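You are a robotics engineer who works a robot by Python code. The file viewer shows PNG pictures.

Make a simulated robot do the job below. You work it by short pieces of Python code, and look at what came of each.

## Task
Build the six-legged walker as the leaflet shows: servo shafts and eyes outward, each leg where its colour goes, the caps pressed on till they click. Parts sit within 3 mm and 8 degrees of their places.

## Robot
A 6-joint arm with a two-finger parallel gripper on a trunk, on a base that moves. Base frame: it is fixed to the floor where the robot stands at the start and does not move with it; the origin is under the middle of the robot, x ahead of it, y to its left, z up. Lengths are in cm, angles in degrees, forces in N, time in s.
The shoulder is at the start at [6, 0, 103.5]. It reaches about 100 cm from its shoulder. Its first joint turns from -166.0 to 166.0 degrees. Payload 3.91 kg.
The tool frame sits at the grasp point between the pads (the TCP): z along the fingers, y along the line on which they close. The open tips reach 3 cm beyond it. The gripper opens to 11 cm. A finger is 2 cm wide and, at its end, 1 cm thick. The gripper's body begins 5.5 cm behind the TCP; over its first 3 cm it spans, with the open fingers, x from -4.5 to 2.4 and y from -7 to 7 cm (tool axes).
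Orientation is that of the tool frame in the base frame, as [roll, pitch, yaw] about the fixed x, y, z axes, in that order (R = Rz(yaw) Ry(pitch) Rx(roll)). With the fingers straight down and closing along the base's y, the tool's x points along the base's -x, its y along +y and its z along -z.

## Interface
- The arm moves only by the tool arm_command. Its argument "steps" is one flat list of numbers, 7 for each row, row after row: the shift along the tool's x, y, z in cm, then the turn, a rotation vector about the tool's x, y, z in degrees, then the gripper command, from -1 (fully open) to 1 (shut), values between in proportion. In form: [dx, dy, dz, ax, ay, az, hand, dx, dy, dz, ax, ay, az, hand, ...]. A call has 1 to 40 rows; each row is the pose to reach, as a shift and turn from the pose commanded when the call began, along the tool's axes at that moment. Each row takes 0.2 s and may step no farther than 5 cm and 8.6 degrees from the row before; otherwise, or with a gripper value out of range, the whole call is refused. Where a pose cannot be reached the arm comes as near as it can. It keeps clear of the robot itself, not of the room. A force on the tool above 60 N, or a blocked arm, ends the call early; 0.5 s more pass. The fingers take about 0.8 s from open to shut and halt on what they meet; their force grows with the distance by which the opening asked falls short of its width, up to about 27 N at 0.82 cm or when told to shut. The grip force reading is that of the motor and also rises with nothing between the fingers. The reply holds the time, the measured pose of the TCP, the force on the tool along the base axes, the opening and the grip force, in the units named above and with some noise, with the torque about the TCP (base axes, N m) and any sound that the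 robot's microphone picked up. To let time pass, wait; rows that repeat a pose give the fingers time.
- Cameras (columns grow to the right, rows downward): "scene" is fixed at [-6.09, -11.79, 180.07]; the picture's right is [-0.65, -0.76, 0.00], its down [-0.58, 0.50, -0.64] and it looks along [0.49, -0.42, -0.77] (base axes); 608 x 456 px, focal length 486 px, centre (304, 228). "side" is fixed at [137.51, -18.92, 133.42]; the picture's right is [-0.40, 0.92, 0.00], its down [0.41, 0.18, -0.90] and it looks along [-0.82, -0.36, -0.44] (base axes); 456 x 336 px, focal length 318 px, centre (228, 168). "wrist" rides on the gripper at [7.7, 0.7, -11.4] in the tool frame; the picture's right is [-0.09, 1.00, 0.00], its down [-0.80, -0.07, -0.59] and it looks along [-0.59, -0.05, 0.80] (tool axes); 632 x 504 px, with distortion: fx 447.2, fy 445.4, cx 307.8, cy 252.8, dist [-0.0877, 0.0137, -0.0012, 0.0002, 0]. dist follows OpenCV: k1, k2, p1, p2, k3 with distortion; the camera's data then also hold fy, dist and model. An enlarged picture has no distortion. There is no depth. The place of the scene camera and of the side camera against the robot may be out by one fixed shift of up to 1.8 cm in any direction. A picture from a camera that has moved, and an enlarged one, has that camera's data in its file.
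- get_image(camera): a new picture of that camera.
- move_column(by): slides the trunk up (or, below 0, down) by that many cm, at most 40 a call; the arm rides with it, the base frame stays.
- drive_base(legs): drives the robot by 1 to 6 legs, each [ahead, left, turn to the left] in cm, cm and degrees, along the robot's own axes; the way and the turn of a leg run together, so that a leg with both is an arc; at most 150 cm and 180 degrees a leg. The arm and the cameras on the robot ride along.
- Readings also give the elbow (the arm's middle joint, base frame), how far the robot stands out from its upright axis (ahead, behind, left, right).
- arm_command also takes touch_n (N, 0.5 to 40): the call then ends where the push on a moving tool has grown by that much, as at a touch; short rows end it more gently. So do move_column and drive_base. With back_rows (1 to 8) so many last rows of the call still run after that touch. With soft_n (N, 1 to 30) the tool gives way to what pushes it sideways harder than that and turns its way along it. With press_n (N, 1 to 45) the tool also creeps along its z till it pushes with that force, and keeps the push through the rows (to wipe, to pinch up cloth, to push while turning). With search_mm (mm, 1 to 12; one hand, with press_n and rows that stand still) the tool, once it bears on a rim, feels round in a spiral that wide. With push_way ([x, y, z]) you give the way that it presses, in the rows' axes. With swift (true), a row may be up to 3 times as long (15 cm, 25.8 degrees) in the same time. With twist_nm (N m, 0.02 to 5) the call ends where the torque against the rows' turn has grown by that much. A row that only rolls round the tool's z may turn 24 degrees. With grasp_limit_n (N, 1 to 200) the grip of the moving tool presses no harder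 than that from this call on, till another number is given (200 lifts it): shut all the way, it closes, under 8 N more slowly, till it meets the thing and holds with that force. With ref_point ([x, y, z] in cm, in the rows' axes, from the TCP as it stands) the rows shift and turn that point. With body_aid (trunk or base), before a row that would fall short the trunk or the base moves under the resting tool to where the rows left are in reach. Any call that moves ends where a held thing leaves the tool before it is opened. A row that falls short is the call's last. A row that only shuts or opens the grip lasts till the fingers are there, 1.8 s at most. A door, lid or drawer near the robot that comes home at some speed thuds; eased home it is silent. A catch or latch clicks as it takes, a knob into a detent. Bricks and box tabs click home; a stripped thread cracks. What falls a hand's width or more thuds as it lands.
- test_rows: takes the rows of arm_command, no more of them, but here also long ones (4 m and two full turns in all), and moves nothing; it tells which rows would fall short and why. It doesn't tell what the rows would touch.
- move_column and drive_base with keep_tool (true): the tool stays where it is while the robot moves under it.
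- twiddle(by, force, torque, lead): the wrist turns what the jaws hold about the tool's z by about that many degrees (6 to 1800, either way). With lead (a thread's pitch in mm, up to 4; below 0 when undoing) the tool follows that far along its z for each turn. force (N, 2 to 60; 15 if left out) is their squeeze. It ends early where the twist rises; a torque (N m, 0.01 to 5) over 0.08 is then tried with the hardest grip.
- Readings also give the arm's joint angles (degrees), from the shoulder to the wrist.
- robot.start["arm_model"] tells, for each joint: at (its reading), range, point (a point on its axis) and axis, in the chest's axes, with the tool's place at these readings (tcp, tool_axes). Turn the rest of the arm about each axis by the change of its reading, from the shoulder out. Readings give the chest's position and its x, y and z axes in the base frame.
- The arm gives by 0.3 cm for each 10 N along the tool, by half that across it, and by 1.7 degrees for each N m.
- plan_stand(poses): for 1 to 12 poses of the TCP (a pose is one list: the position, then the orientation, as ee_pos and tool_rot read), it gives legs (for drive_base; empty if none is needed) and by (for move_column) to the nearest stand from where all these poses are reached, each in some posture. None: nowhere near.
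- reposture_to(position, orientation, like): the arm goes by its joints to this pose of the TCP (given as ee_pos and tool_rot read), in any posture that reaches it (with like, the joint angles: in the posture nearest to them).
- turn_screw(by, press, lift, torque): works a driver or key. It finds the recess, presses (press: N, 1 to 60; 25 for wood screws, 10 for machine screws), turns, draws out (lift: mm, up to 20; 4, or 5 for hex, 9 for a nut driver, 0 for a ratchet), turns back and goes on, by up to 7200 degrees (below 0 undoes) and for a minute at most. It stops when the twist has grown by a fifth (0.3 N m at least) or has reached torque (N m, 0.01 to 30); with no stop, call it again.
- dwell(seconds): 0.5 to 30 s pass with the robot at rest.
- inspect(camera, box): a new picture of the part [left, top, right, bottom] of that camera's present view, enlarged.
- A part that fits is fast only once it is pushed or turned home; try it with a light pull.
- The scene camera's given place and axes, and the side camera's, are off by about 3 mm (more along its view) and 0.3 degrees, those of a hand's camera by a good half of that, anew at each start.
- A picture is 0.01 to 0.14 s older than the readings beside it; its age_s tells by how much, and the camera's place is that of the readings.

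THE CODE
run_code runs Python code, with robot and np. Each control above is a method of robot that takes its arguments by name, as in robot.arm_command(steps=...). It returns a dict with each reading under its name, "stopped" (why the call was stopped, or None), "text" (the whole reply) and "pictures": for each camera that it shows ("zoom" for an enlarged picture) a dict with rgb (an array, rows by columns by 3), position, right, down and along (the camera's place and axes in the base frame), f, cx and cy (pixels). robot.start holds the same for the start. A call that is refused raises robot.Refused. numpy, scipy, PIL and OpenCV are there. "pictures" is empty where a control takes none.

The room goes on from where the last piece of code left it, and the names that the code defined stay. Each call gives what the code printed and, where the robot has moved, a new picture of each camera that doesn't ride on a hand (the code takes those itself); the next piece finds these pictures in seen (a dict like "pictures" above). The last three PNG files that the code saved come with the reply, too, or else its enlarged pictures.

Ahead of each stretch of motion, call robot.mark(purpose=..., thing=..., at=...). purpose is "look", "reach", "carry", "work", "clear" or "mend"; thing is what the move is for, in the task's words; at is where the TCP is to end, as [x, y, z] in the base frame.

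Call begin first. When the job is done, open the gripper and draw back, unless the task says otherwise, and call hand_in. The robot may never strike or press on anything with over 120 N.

Request:
begin()

```text
The code runs in /workdir/runs/start0.
time_s: 0.0
ee_pos: [50.25, -6.98, 108.93]
tool_rot: [-180.0, 0.0, 179.9]
ft_force: [0.3, 0.2, 0.2]
torque: [0.02, 0.02, -0.01]
opening: 10.98
grasp_force: 0.0
joint angles: [0.6, 22.0, 0.0, 85.7, 0.0, 72.3, -0.5]
elbow: [17.68, -0.16, 145.34]
trunk travel left (down, up): [-45.0, 9.0]
robot x, y, heading: [0.0, 0.05, 0.1]
stands out: [54.8, 28.0, 28.0, 28.0]
chest position: [0.06, 0.08, 103.57]
chest axes: [[1.0, 0.0, -0.0008], [0.0, 1.0, 0.0001], [0.0008, -0.0001, 1.0]]
at 0 s; pictures: scene, side
```

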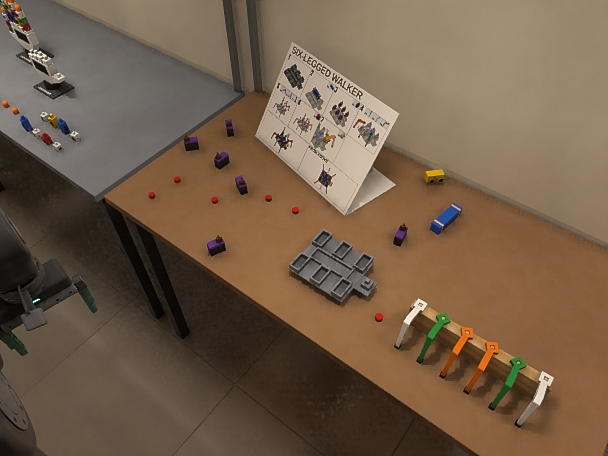

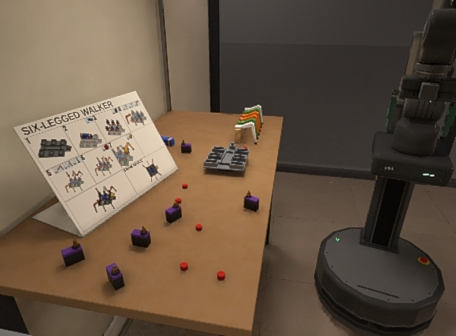

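```python
import json
from PIL import Image
print({k:(v if k not in('pictures',) else None) for k,v in robot.start.items()})
def save(p,name):
    Image.fromarray(p['rgb']).save(name)
r=robot.inspect(camera='scene',box=[250,35,405,215]); z1=r['pictures']['zoom']; print(z1['rgb'].shape,{k:v for k,v in z1.items() if k!='rgb'})
save(z1,'leaf_scene.png')
r=robot.inspect(camera='side',box=[10,85,185,240]); z2=r['pictures']['zoom']; save(z2,'leaf_side.png')
r=robot.inspect(camera='scene',box=[280,220,400,330]); z3=r['pictures']['zoom']; save(z3,'ch.png')
```

```text
{'stopped': None, 'text': 'time_s: 0.0\nee_pos: [50.25, -6.98, 108.93]\ntool_rot: [-180.0, 0.0, 179.9]\nft_force: [0.3, 0.2, 0.2]\ntorque: [0.02, 0.02, -0.01]\nopening: 10.98\ngrasp_force: 0.0\njoint angles: [0.6, 22.0, 0.0, 85.7, 0.0, 72.3, -0.5]\nelbow: [17.68, -0.16, 145.34]\ntrunk travel left (down, up): [-45.0, 9.0]\nrobot x, y, heading: [0.0, 0.05, 0.1]\nstands out: [54.8, 28.0, 28.0, 28.0]\nchest position: [0.06, 0.08, 103.57]\nchest axes: [[1.0, 0.0, -0.0008], [0.0, 1.0, 0.0001], [0.0008, -0.0001, 1.0]]', 'time_s': 0.0, 'ee_pos': [50.25, -6.98, 108.93], 'tool_rot': [-180.0, 0.0, 179.9], 'ft_force': [0.3, 0.2, 0.2], 'torque': [0.02, 0.02, -0.01], 'opening': 10.98, 'grasp_force': 0.0, 'joint angles': [0.6, 22.0, 0.0, 85.7, 0.0, 72.3, -0.5], 'elbow': [17.68, -0.16, 145.34], 'trunk travel left (down, up)': [-45.0, 9.0], 'robot x, y, heading': [0.0, 0.05, 0.1], 'stands out': [54.8, 28.0, 28.0, 28.0], 'chest position': [0.06, 0.08, 103.57], 'chest axes': [[1.0, 0.0, -0.0008], [0.0, 1.0, 0.0001], [0.0008, -0.0001, 1.0]], 'pictures': None, 'arm_model': {'at': [0.56, 22.01, 0.0, 85.69, -0.03, 72.25, -0.45], 'range': [[-164.0, 164.0], [-84.0, 118.0], [0.0, 0.0], [2.0, 152.0], [-164.0, 164.0], [-115.0, 115.0], [-172.0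, 172.0]], 'point': [[5.93, 0.01, -17.98], [5.92, 0.01, 0.02], [10.74, -0.03, 11.98], [17.36, -0.09, 41.77], [26.82, -0.19, 33.51], [50.08, -6.92, 26.09], [50.1, -6.93, 19.09]], 'axis': [[0.0008, -0.0001, -1.0], [0.0097, 1.0, -0.0001], [0.0, 0.0, 0.0], [0.0097, 1.0, -0.0001], [0.9528, -0.0093, -0.3033], [0.0096, 1.0, -0.0007], [0.0016, -0.0007, -1.0]], 'slides': [False, False, False, False, False, False, False], 'tcp': [50.12, -6.94, 5.59], 'tool_axes': [[-1.0, 0.0017, -0.0016], [0.0017, 1.0, -0.0007], [0.0016, -0.0007, -1.0]]}}
(456, 608, 3) {'position': array([ -6.09, -11.79, 180.07]), 'right': array([-0.6495, -0.7603,  0.    ]), 'down': array([-0.5845,  0.4994, -0.6395]), 'along': array([ 0.4862, -0.4154, -0.7688]), 'f': 1230.0, 'cx': 244.5, 'cy': 488.9, 'age_s': 0.03}
at 0 s; pictures: leaf_scene.png, leaf_side.png, ch.png
```

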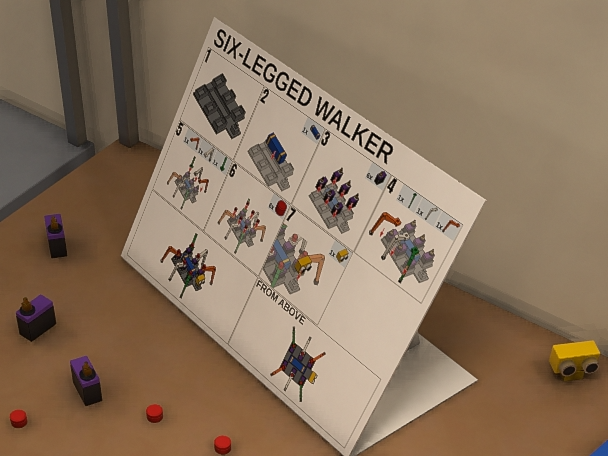

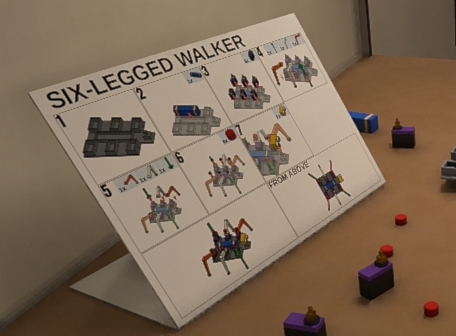

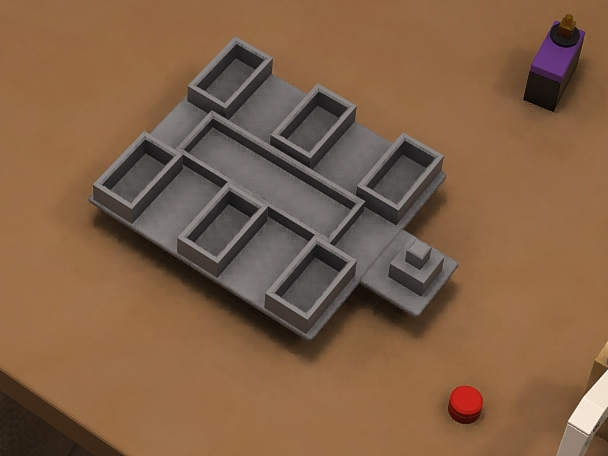

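```python
def zoom(cam,box,name=None):
    r=robot.inspect(camera=cam,box=box); z=r['pictures']['zoom']
    if name: save(z,name)
    return z
zA=zoom('scene',[272,55,342,125],'a.png')
zB=zoom('scene',[320,85,400,155],'b.png')
zC=zoom('scene',[265,95,345,165],'c.png')
```

```text
at 0 s; pictures: a.png, b.png, c.png
```

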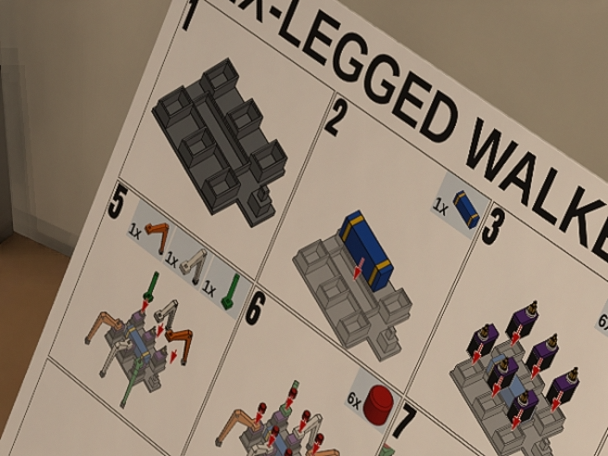

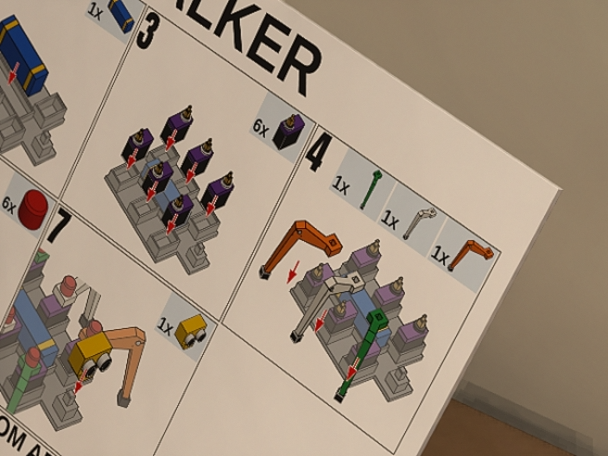

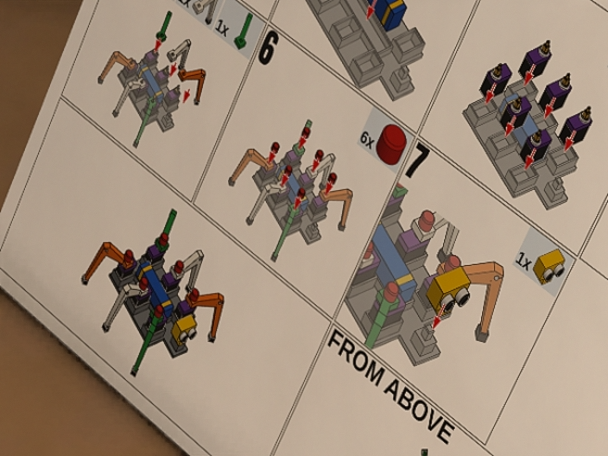

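```python
zD=zoom('scene',[295,150,360,205],'a.png')
zE=zoom('scene',[385,285,565,435],'b.png')
zF=zoom('scene',[385,160,475,255],'c.png')
```

```text
at 0 s; pictures: a.png, b.png, c.png
```

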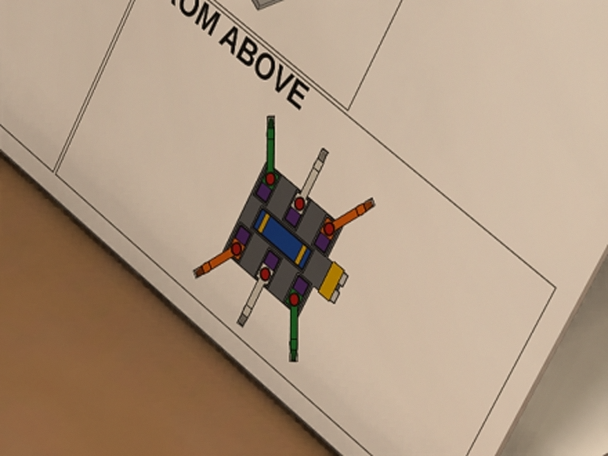

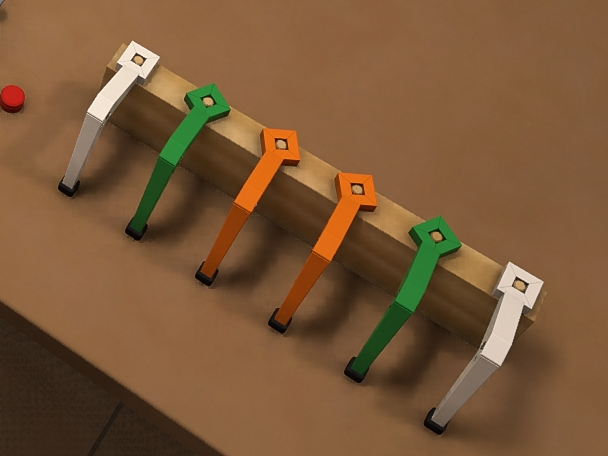

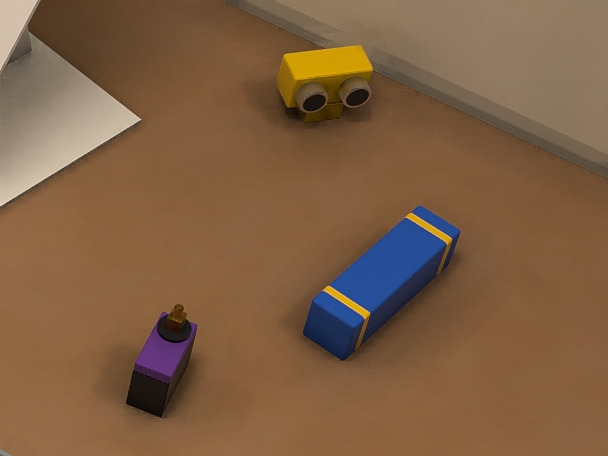

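```python
import cv2
S=robot.get_image(camera='scene')['pictures']['scene']; D=robot.get_image(camera='side')['pictures']['side']
def ray(p,u,v):
    if 'dist' in p and p.get('dist') is not None and np.any(np.array(p['dist'])!=0):
        K=np.array([[p['f'],0,p['cx']],[0,p.get('fy',p['f']),p['cy']],[0,0,1.]])
        x,y=cv2.undistortPoints(np.array([[[u,v]]],float),K,np.array(p['dist'],float))[0,0]
    else:
        x=(u-p['cx'])/p['f']; y=(v-p['cy'])/p.get('fy',p['f'])
    d=np.array(p['along'])+x*np.array(p['right'])+y*np.array(p['down'])
    return np.array(p['position'],float),d/np.linalg.norm(d)
def onz(p,u,v,z):
    o,d=ray(p,u,v); return o+d*(z-o[2])/d[2]
def tri(obs):
    A=np.zeros((3,3));b=np.zeros(3);R=[]
    for p,u,v in obs:
        o,d=ray(p,u,v); M=np.eye(3)-np.outer(d,d);A+=M;b+=M@o;R.append((o,M))
    X=np.linalg.solve(A,b)
    return X,[round(float(np.linalg.norm(M@(X-o))),2) for o,M in R]
def proj(p,X):
    X=np.atleast_2d(np.array(X,float))-np.array(p['position'])
    c=np.stack([X@np.array(p['right']),X@np.array(p['down']),X@np.array(p['along'])],1)
    if 'dist' in p and p.get('dist') is not None:
        K=np.array([[p['f'],0,p['cx']],[0,p.get('fy',p['f']),p['cy']],[0,0,1.]])
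        return cv2.projectPoints(c.reshape(-1,1,3),np.zeros(3),np.zeros(3),K,np.array(p['dist'],float))[0][:,0]
    return np.stack([p['cx']+p['f']*c[:,0]/c[:,2],p['cy']+p.get('fy',p['f'])*c[:,1]/c[:,2]],1)
np.set_printoptions(precision=2,suppress=True,linewidth=160)
def reds(p):
    a=p['rgb'].astype(int); m=((a[...,0]>110)&(a[...,0]>3.0*a[...,1])&(a[...,0]>3*a[...,2])).astype(np.uint8)
    n,l,st,c=cv2.connectedComponentsWithStats(m)
    return [(c[i],st[i,4]) for i in range(1,n) if st[i,4]>8]
print(reds(S)); print(reds(D))
for a,b in [((152,195),(221,275)),((177,179.5),(184,266)),((214.5,200),(199,227.5)),((295,210),(185,186)),((268.5,198),(178,201))]:
    print(tri([(S,*a),(D,*b)]))
print({k:v for k,v in S.items() if k!='rgb'})
zD1=zoom('side',[195,95,285,185],'a.png')
zD2=zoom('side',[50,180,270,300],'b.png')
zS1=zoom('scene',[140,110,310,260],'c.png')
```

```text
[(array([ 45.5, 136.7]), np.int32(10)), (array([176.28, 178.39]), np.int32(18)), (array([151.26, 193.89]), np.int32(19)), (array([268.  , 196.67]), np.int32(18)), (array([214.19, 198.9 ]), np.int32(21)), (array([294.96, 209.33]), np.int32(24)), (array([378.72, 316.28]), np.int32(43))]
[(array([198.33, 226.13]), np.int32(15)), (array([183.71, 264.96]), np.int32(28)), (array([220.9 , 274.03]), np.int32(30))]
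(array([ 91.67, -40.33,  82.93]), [0.23, 0.23])
(array([ 92.54, -48.82,  82.92]), [0.3, 0.3])
(array([ 78.95, -52.43,  82.92]), [0.26, 0.26])
(array([ 61.73, -66.74,  83.07]), [0.26, 0.26])
(array([ 70.04, -64.21,  82.85]), [0.3, 0.3])
{'position': array([ -6.09, -11.79, 180.07]), 'right': array([-0.65, -0.76,  0.  ]), 'down': array([-0.58,  0.5 , -0.64]), 'along': array([ 0.49, -0.42, -0.77]), 'f': 485.5, 'cx': 304.0, 'cy': 228.0, 'age_s': 0.03}
at 0 s; pictures: a.png, b.png, c.png
```

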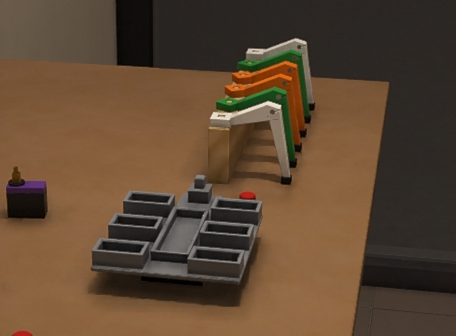

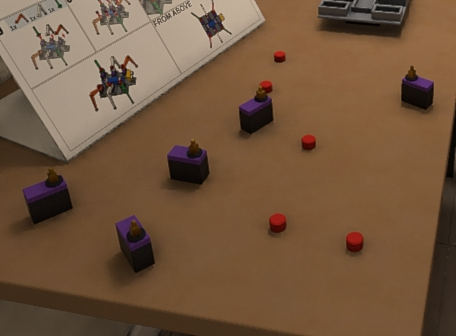

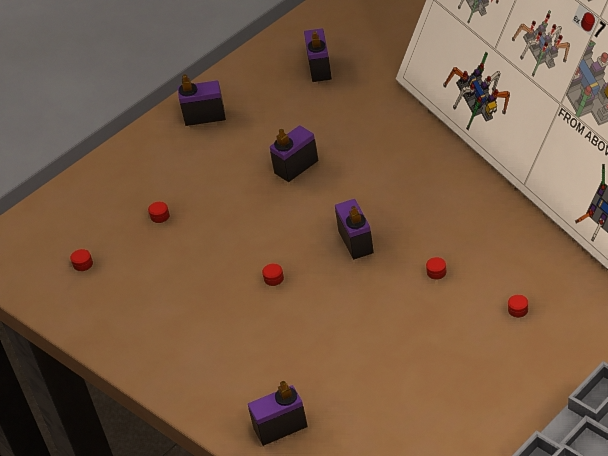

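```python
def ortho(p,x0,x1,y0,y1,z,s=8,grid=10):
    # image: up = -y (away from the robot), right = -x 
    xs=np.arange(x1,x0,-1/s); ys=np.arange(y0,y1,1/s)
    X,Y=np.meshgrid(xs,ys)
    uv=proj(p,np.stack([X.ravel(),Y.ravel(),np.full(X.size,z)],1)).reshape(X.shape+(2,)).astype(np.float32)
    im=cv2.remap(p['rgb'],uv[...,0],uv[...,1],cv2.INTER_CUBIC)
    if grid:
        for x in np.arange(np.ceil(x0/grid)*grid,x1,grid):
            c=int(round((x1-x)*s)); cv2.line(im,(c,0),(c,8),(255,255,0),1); cv2.putText(im,'%g'%x,(c+2,20),0,0.4,(255,255,0),1)
            for y in np.arange(np.ceil(y0/grid)*grid,y1,grid):
                cv2.circle(im,(c,int(round((y-y0)*s))),1,(0,255,255),-1)
        for y in np.arange(np.ceil(y0/grid)*grid,y1,grid):
            r_=int(round((y-y0)*s)); cv2.putText(im,'%g'%y,(2,r_+4),0,0.4,(255,255,0),1)
    return im
Image.fromarray(ortho(S,-25,115,-115,-25,82,s=7)).save('a.png')
for n,uv in dict(corner=(103,196),edge=(467,455),back=(245,92),leafL=(256,137),leafR=(346,214),leafback=(396,184)).items(): print(n,onz(S,*uv,82))
```

```text
corner [101.02 -29.81  82.  ]
edge [ -6.56 -51.94  82.  ]
back [115.13 -88.78  82.  ]
leafL [ 93.65 -77.35  82.  ]
leafR [ 52.31 -76.56  82.  ]
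leafback [ 51.32 -95.22  82.  ]
at 0 s; pictures: a.png
```

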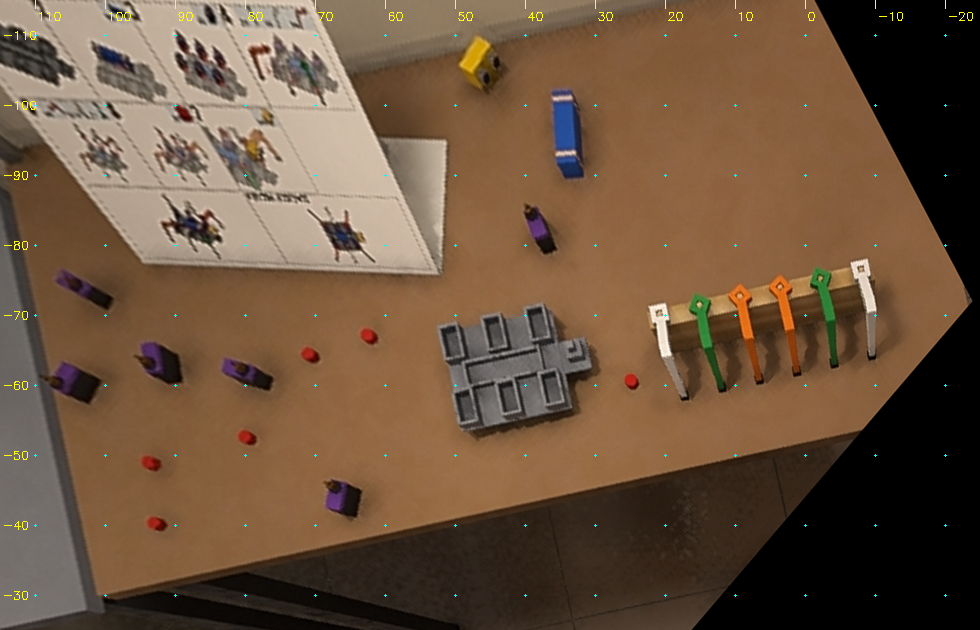

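```python
W0=robot.get_image(camera='wrist')['pictures']['wrist']; print({k:v for k,v in W0.items() if k!='rgb'})
save(W0,'a.png')
z=zoom('scene',[0,230,130,380],'b.png')
z=zoom('side',[330,0,456,250],'c.png')
```

```text
{'position': array([ 42.66,  -6.3 , 120.49]), 'right': array([ 0.09,  1.  , -0.  ]), 'down': array([ 0.8 , -0.07,  0.59]), 'along': array([ 0.59, -0.05, -0.8 ]), 'f': 447.2, 'cx': 307.8, 'cy': 252.8, 'fy': 445.4, 'dist': array([-0.09,  0.01, -0.  ,  0.  ,  0.  ]), 'model': 'radial', 'age_s': 0.045}
at 0 s; pictures: a.png, b.png, c.png
```

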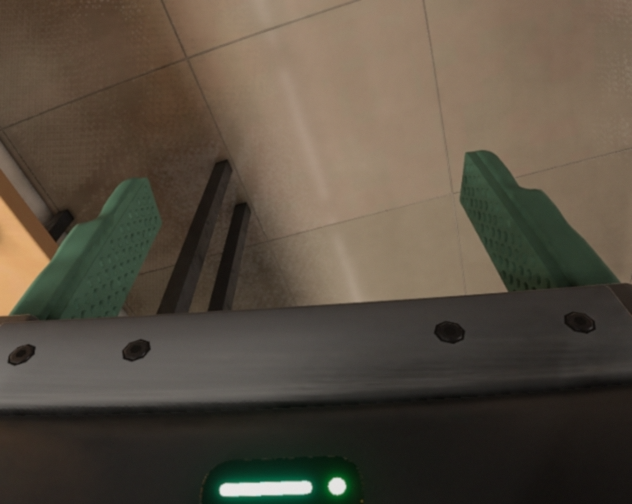

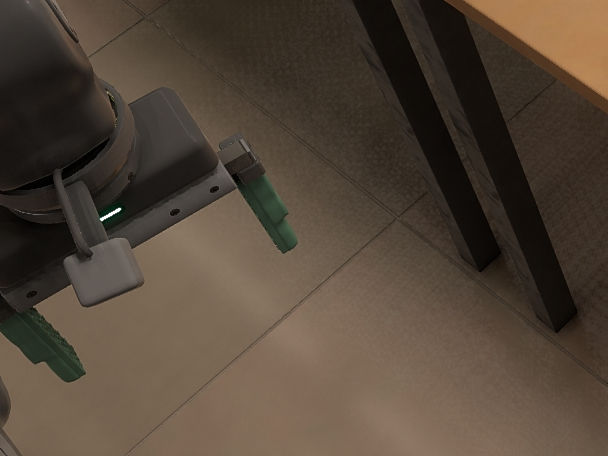

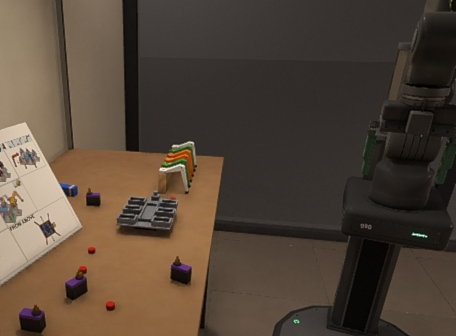

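```python
def zc(cam,u,v,k=6,name=None):
    W_,H_={'scene':(608,456),'side':(456,336),'wrist':(632,504)}[cam]
    w,h=W_/k,H_/k
    u=min(max(u,w/2),W_-w/2); v=min(max(v,h/2),H_-h/2)
    return zoom(cam,[int(round(u-w/2)),int(round(v-h/2)),int(round(u+w/2)),int(round(v+h/2))],name)
ZS={}
for n,uv in dict(ch=(333,266),bat=(425,222),head=(435,178),s1=(210,143),s2=(240,185),s3=(216,240),c1=(165,190),c2=(280,200),l1=(415,325),l2=(470,360),l3=(520,395)).items():
    ZS[n]=zc('scene',*uv)
ZD={}
for n,uv in dict(ch=(228,158),legs=(248,122),bat=(178,143),s1=(95,265),s2=(160,225),s3=(245,205),c=(203,262)).items():
    ZD[n]=zc('side',*uv)
def big(p,name,k=2):
    Image.fromarray(cv2.resize(p['rgb'],None,fx=k,fy=k,interpolation=cv2.INTER_CUBIC)).save(name)
big(ZS['ch'],'a.png'); big(ZD['ch'],'b.png'); big(ZD['legs'],'c.png')
print({k:v for k,v in ZS['ch'].items() if k!='rgb'})
```

```text
{'position': array([ -6.09, -11.79, 180.07]), 'right': array([-0.65, -0.76,  0.  ]), 'down': array([-0.58,  0.5 , -0.64]), 'along': array([ 0.49, -0.42, -0.77]), 'f': 2894.1, 'cx': 131.1, 'cy': 1.5, 'age_s': 0.03}
at 0 s; pictures: a.png, b.png, c.png
```

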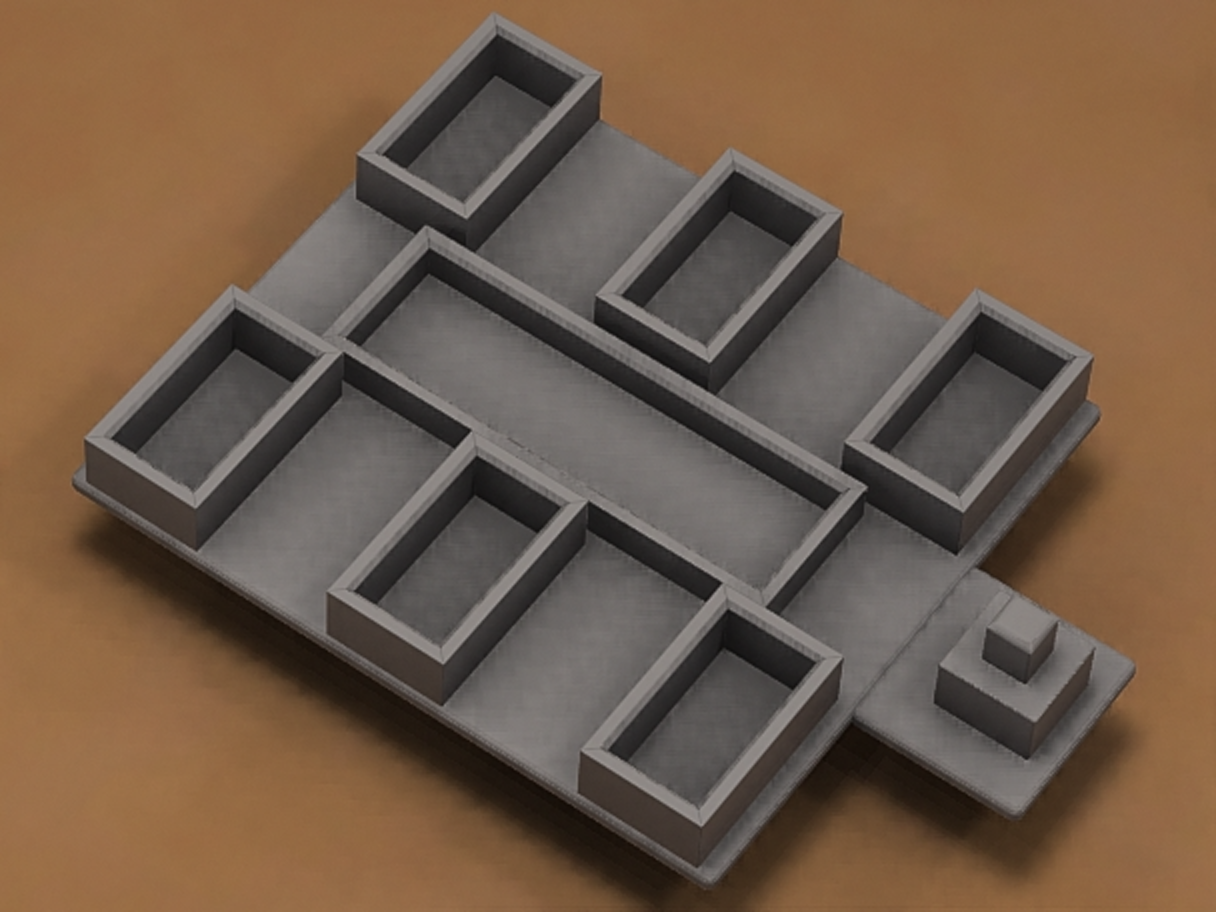

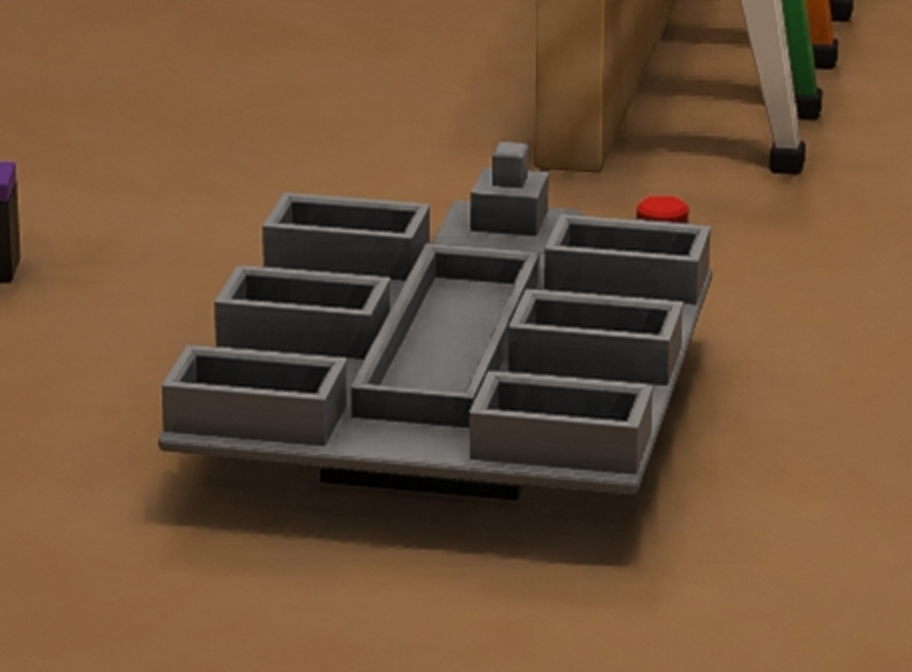

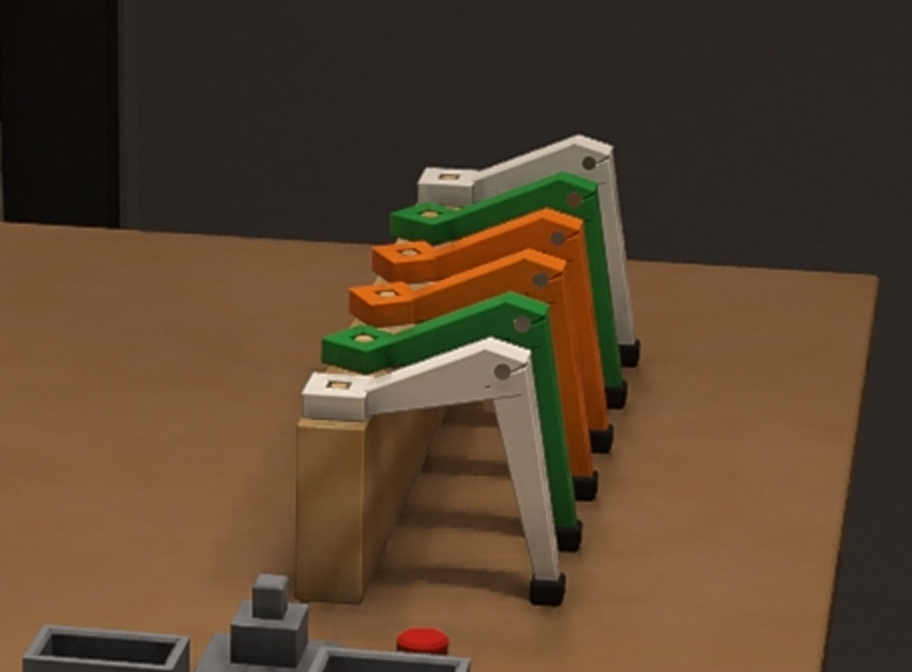

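```python
def h(u,v,k=2): return ((u+0.5)/k-0.5,(v+0.5)/k-0.5)
sc={'LR':[(493,13),(602,73),(467,219),(357,153)],'LM':[(731,149),(843,213),(709,363),(595,295)],'LF':[(978,290),(1094,356),(962,510),(844,440)],
'RR':[(85,438),(196,507),(343,353),(232,285)],'RM':[(328,592),(443,662),(587,501),(473,431)],'RF':[(580,750),(700,823),(843,657),(724,584)]}
sd={'LR':[(163,384),(187,347),(345,356),(329,393)],'LM':[(216,301),(236,267),(390,276),(376,310)],'LF':[(263,225),(282,194),(431,203),(417,233)],
'RR':[(640,421),(651,383),(488,373),(471,410)],'RM':[(672,335),(682,300),(524,291),(510,325)],'RF':[(702,256),(711,225),(558,216),(545,248)]}
PT={}
for k in sc:
    PT[k]=np.array([tri([(ZS['ch'],*h(*a)),(ZD['ch'],*h(*b))])[0] for a,b in zip(sc[k],sd[k])])
    print(k,PT[k].mean(0),[round(np.linalg.norm(PT[k][i]-PT[k][i-1]),2) for i in range(4)],PT[k][:,2])
zt=np.mean([PT[k][:,2] for k in PT]); print(zt)
P2={k:np.array([onz(ZS['ch'],*h(*a),zt) for a in sc[k]]) for k in sc}
c0=np.mean([P2[k].mean(0) for k in P2],0)
fw=(P2['LF'].mean(0)+P2['RF'].mean(0)-P2['LR'].mean(0)-P2['RR'].mean(0)); fw/=np.linalg.norm(fw); lf=np.cross([0,0,1],fw)
print(c0,np.degrees(np.arctan2(fw[1],fw[0])))
Rc=np.stack([fw,lf,[0,0,1]],1)
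for k in P2: print(k,((P2[k]-c0)@Rc)[:,:2].ravel())
for n,a,b in [('tray RL',(427,227),(353,386)),('tray FL',(866,488),(430,244)),('post',(1020,620),(511,149)),('ped',(940,663),(543,197)),('plate',(74,482),(637,479)),('ped2',(1035,720),(549,172))]:
    X,e=tri([(ZS['ch'],*h(*a)),(ZD['ch'],*h(*b))]); print(n,(X-c0)@Rc,e)
big(ZS['bat'],'a.png'); big(ZS['head'],'b.png'); big(ZS['l1'],'c.png')
```

```text
LR [ 47.98 -64.09  86.58] [np.float64(4.87), np.float64(2.75), np.float64(4.8), np.float64(2.75)] [86.54 86.49 86.58 86.7 ]
LM [ 42.1  -65.36  86.56] [np.float64(4.91), np.float64(2.74), np.float64(4.85), np.float64(2.75)] [86.52 86.46 86.57 86.68]
LF [ 36.24 -66.65  86.56] [np.float64(4.92), np.float64(2.73), np.float64(4.87), np.float64(2.73)] [86.51 86.46 86.58 86.7 ]
RR [ 46.06 -55.29  86.57] [np.float64(4.83), np.float64(2.72), np.float64(4.79), np.float64(2.76)] [86.67 86.58 86.46 86.57]
RM [ 40.21 -56.56  86.56] [np.float64(4.85), np.float64(2.7), np.float64(4.83), np.float64(2.74)] [86.65 86.59 86.46 86.56]
RF [ 34.35 -57.83  86.56] [np.float64(4.9), np.float64(2.7), np.float64(4.86), np.float64(2.75)] [86.67 86.59 86.45 86.52]
86.56398366752535
[ 41.06 -60.69  86.56] -167.65786076772835
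LR [-7.35  6.86 -4.59  6.92 -4.59  2.11 -7.4   2.13]
LM [-1.32  6.87  1.43  6.87  1.39  2.09 -1.4   2.1 ]
LF [4.69 6.87 7.43 6.88 7.35 2.14 4.58 2.14]
RR [-7.41 -6.88 -4.65 -6.87 -4.58 -2.13 -7.39 -2.12]
RM [-1.39 -6.91  1.33 -6.86  1.38 -2.12 -1.39 -2.11]
RF [ 4.57 -6.9   7.3  -6.86  7.39 -2.13  4.62 -2.12]
tray RL [-5.39  2.08 -0.54] [0.24, 0.24]
tray FL [ 5.37  2.03 -0.54] [0.21, 0.21]
post [9.9  0.27 1.02] [0.23, 0.23]
ped [ 8.91 -0.89 -0.1 ] [0.14, 0.14]
plate [-7.68 -6.67 -1.59] [0.29, 0.29]
ped2 [11.04 -0.78 -0.14] [0.22, 0.22]
at 0 s; pictures: a.png, b.png, c.png
```

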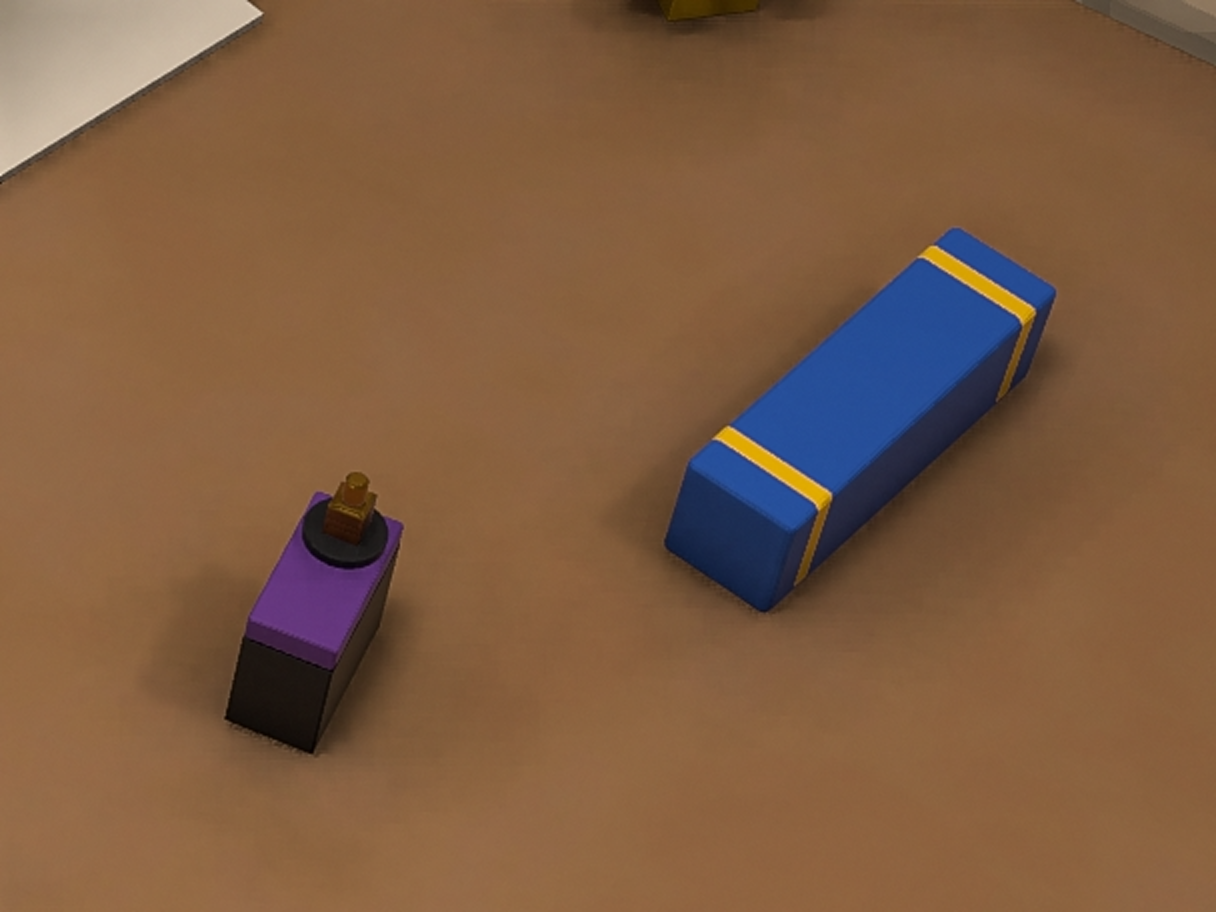

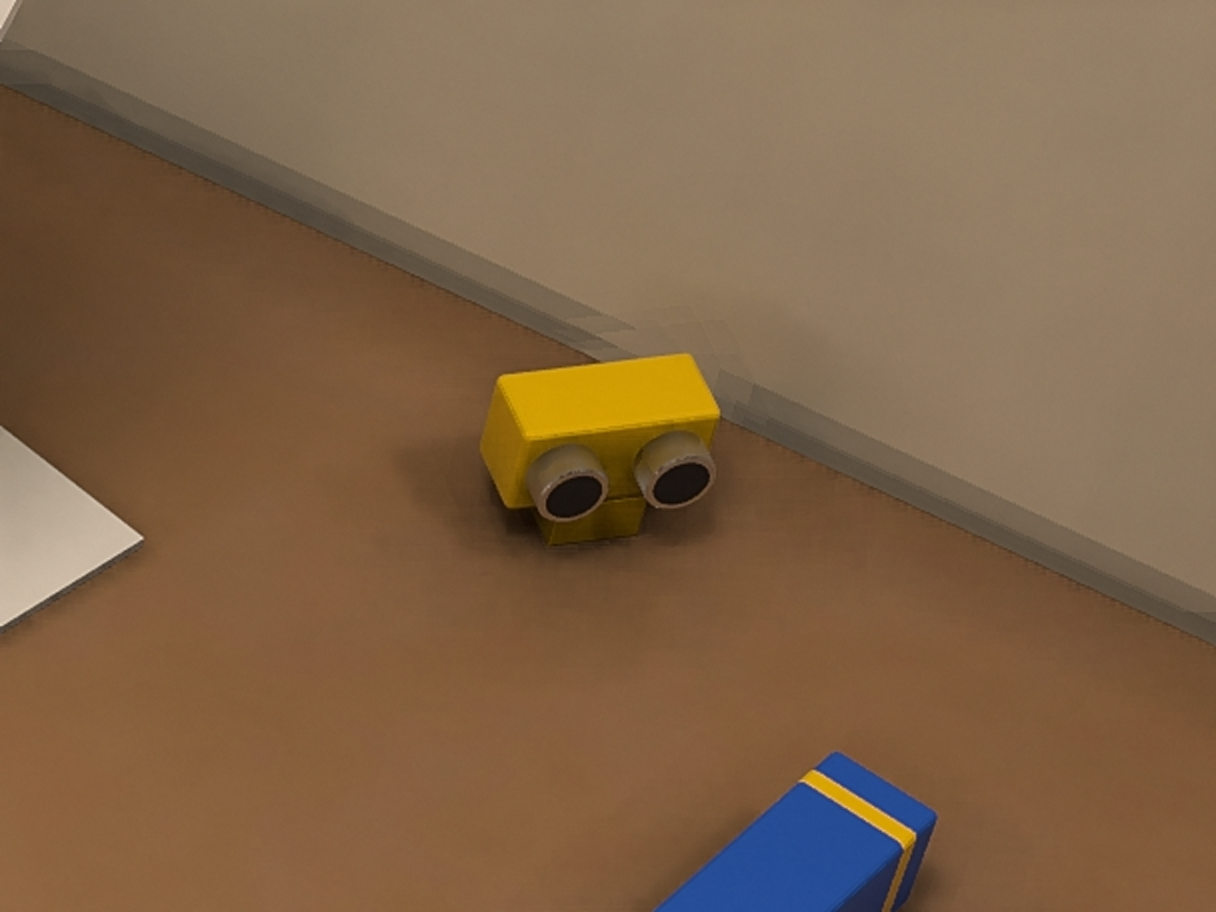

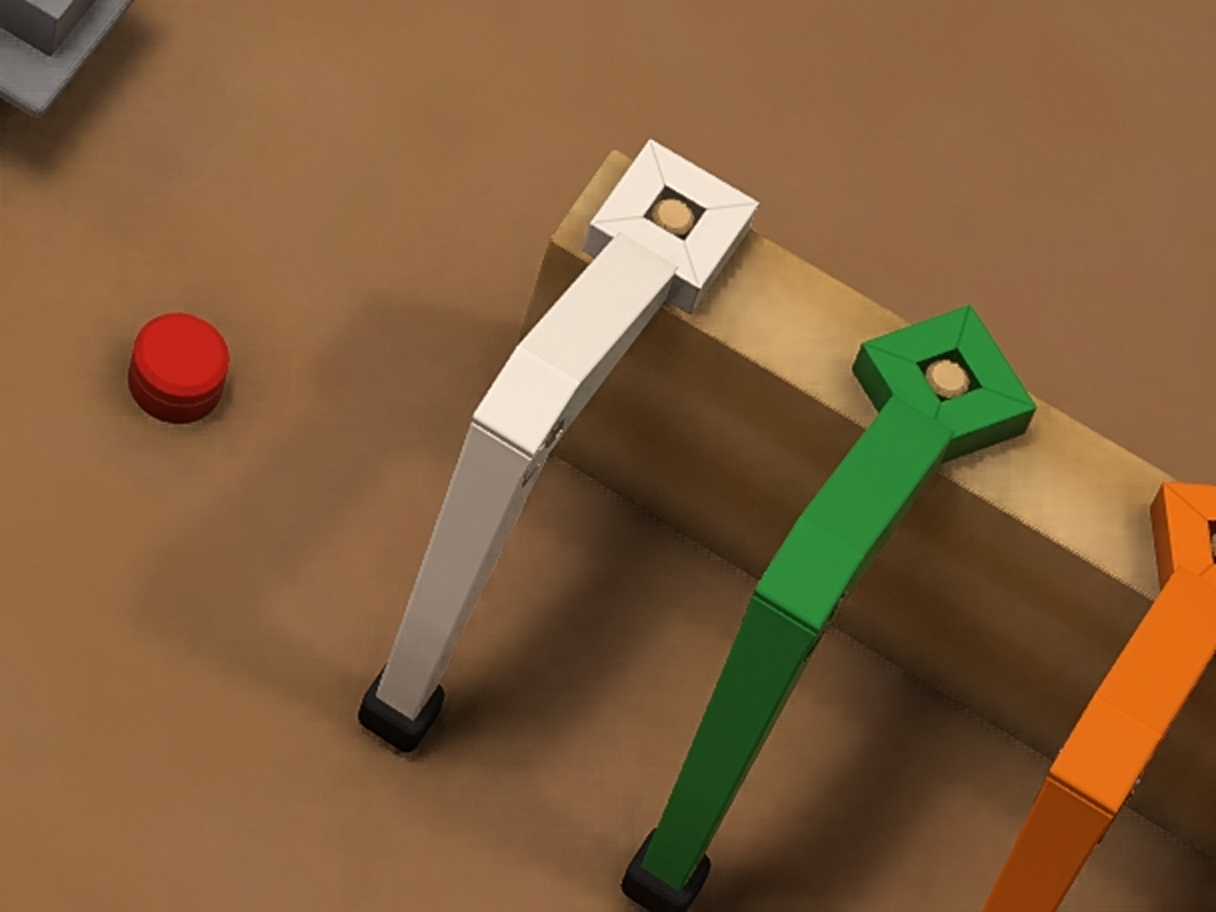

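```python
big(ZS['s1'],'a.png'); big(ZS['s2'],'b.png'); big(ZS['s3'],'c.png')
```

```text
at 0 s; pictures: a.png, b.png, c.png
```

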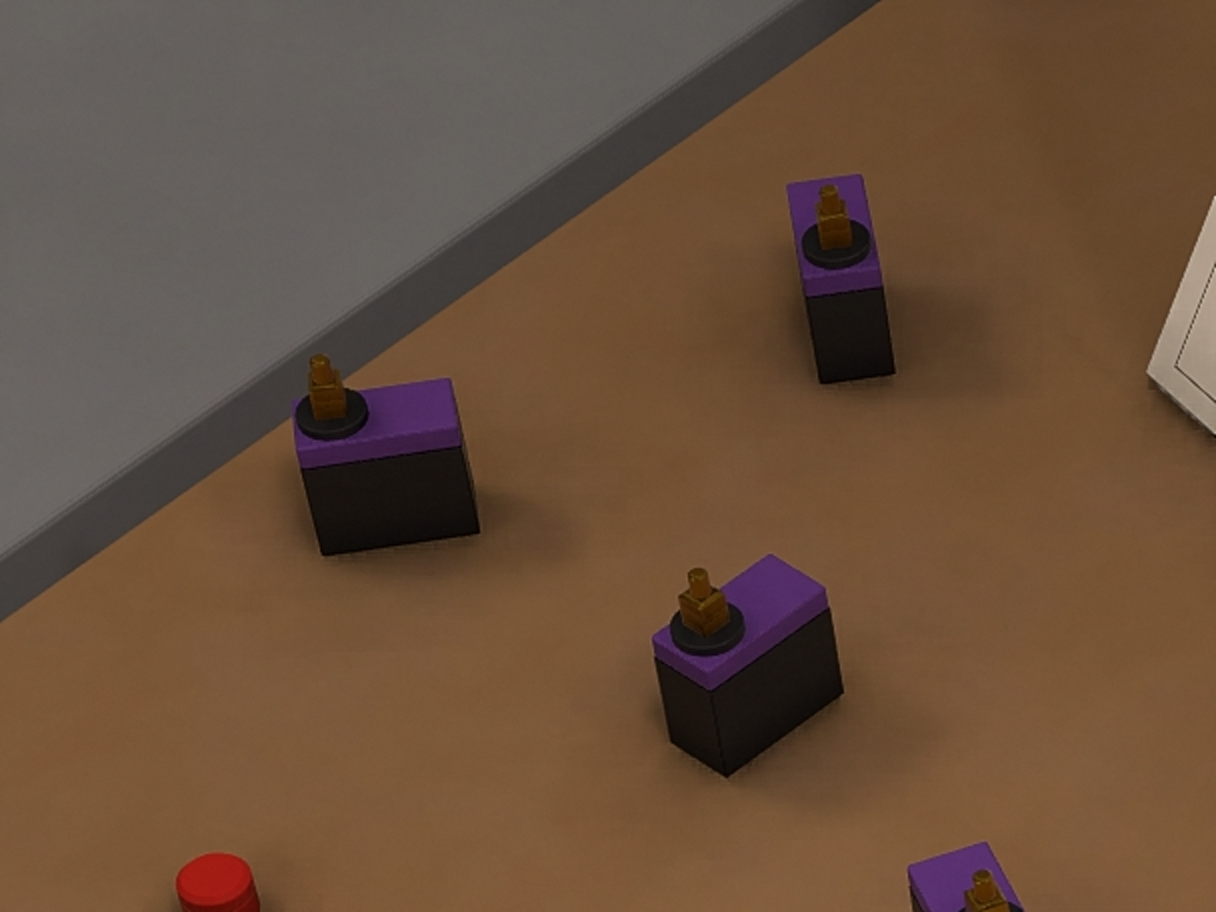

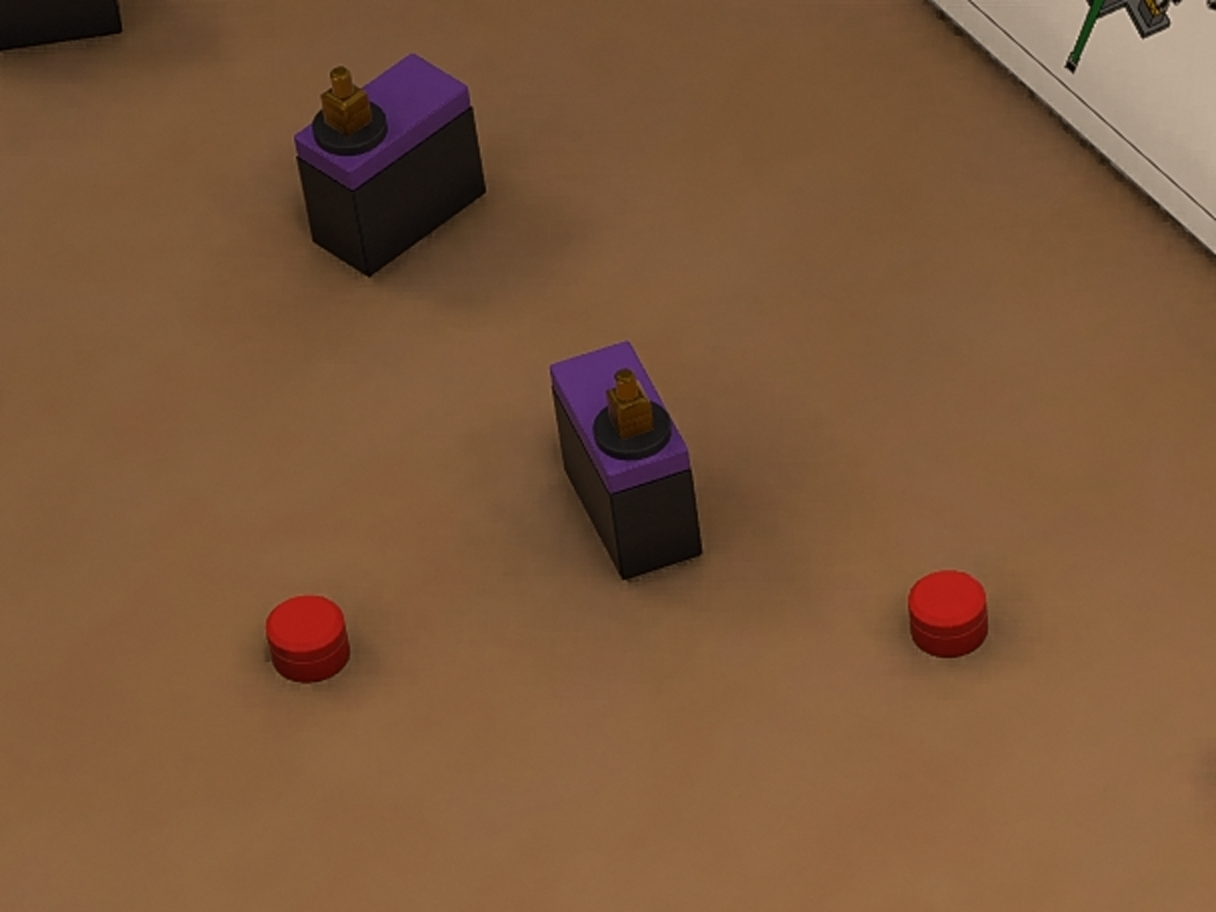

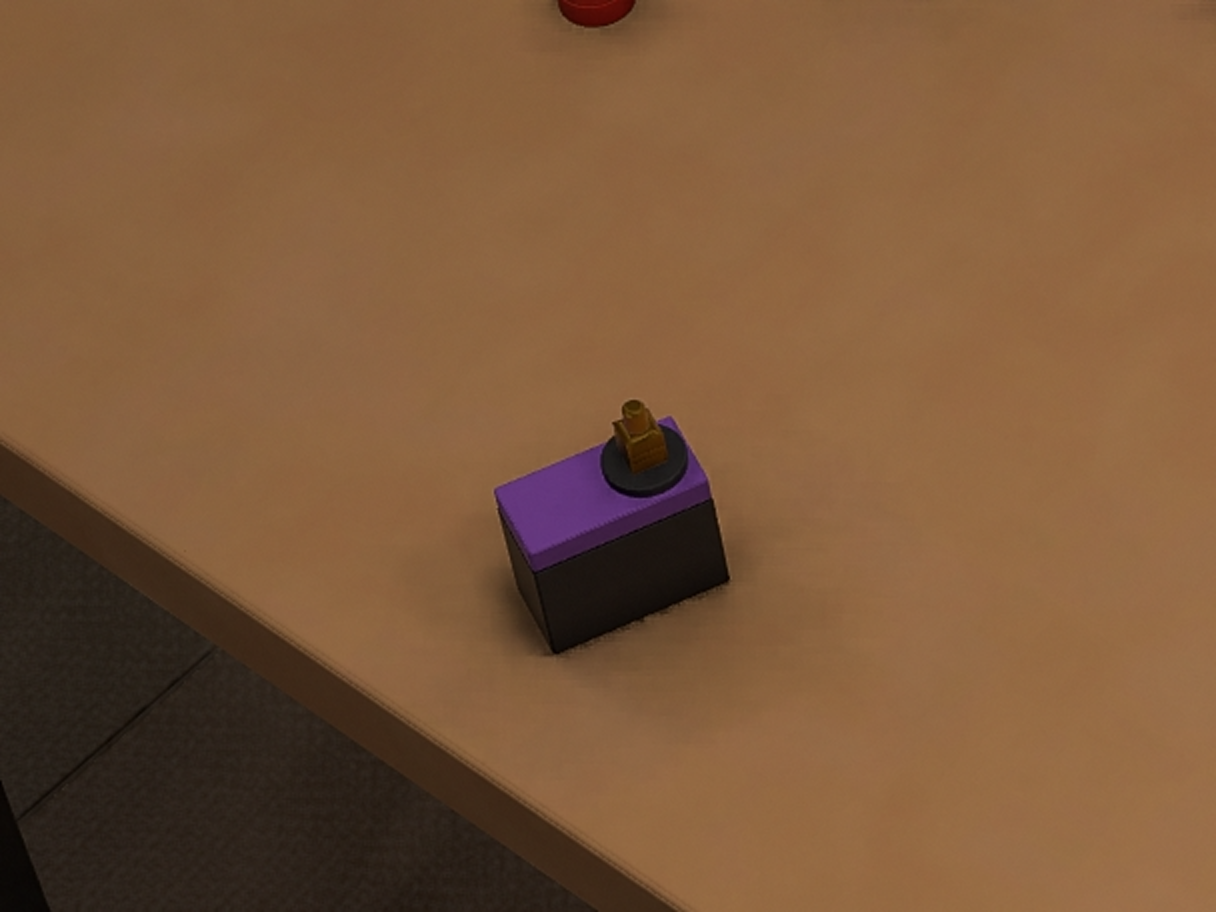

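```python
big(ZD['s3'],'a.png'); big(ZD['s2'],'b.png'); big(ZD['bat'],'c.png')
```

```text
at 0 s; pictures: a.png, b.png, c.png
```

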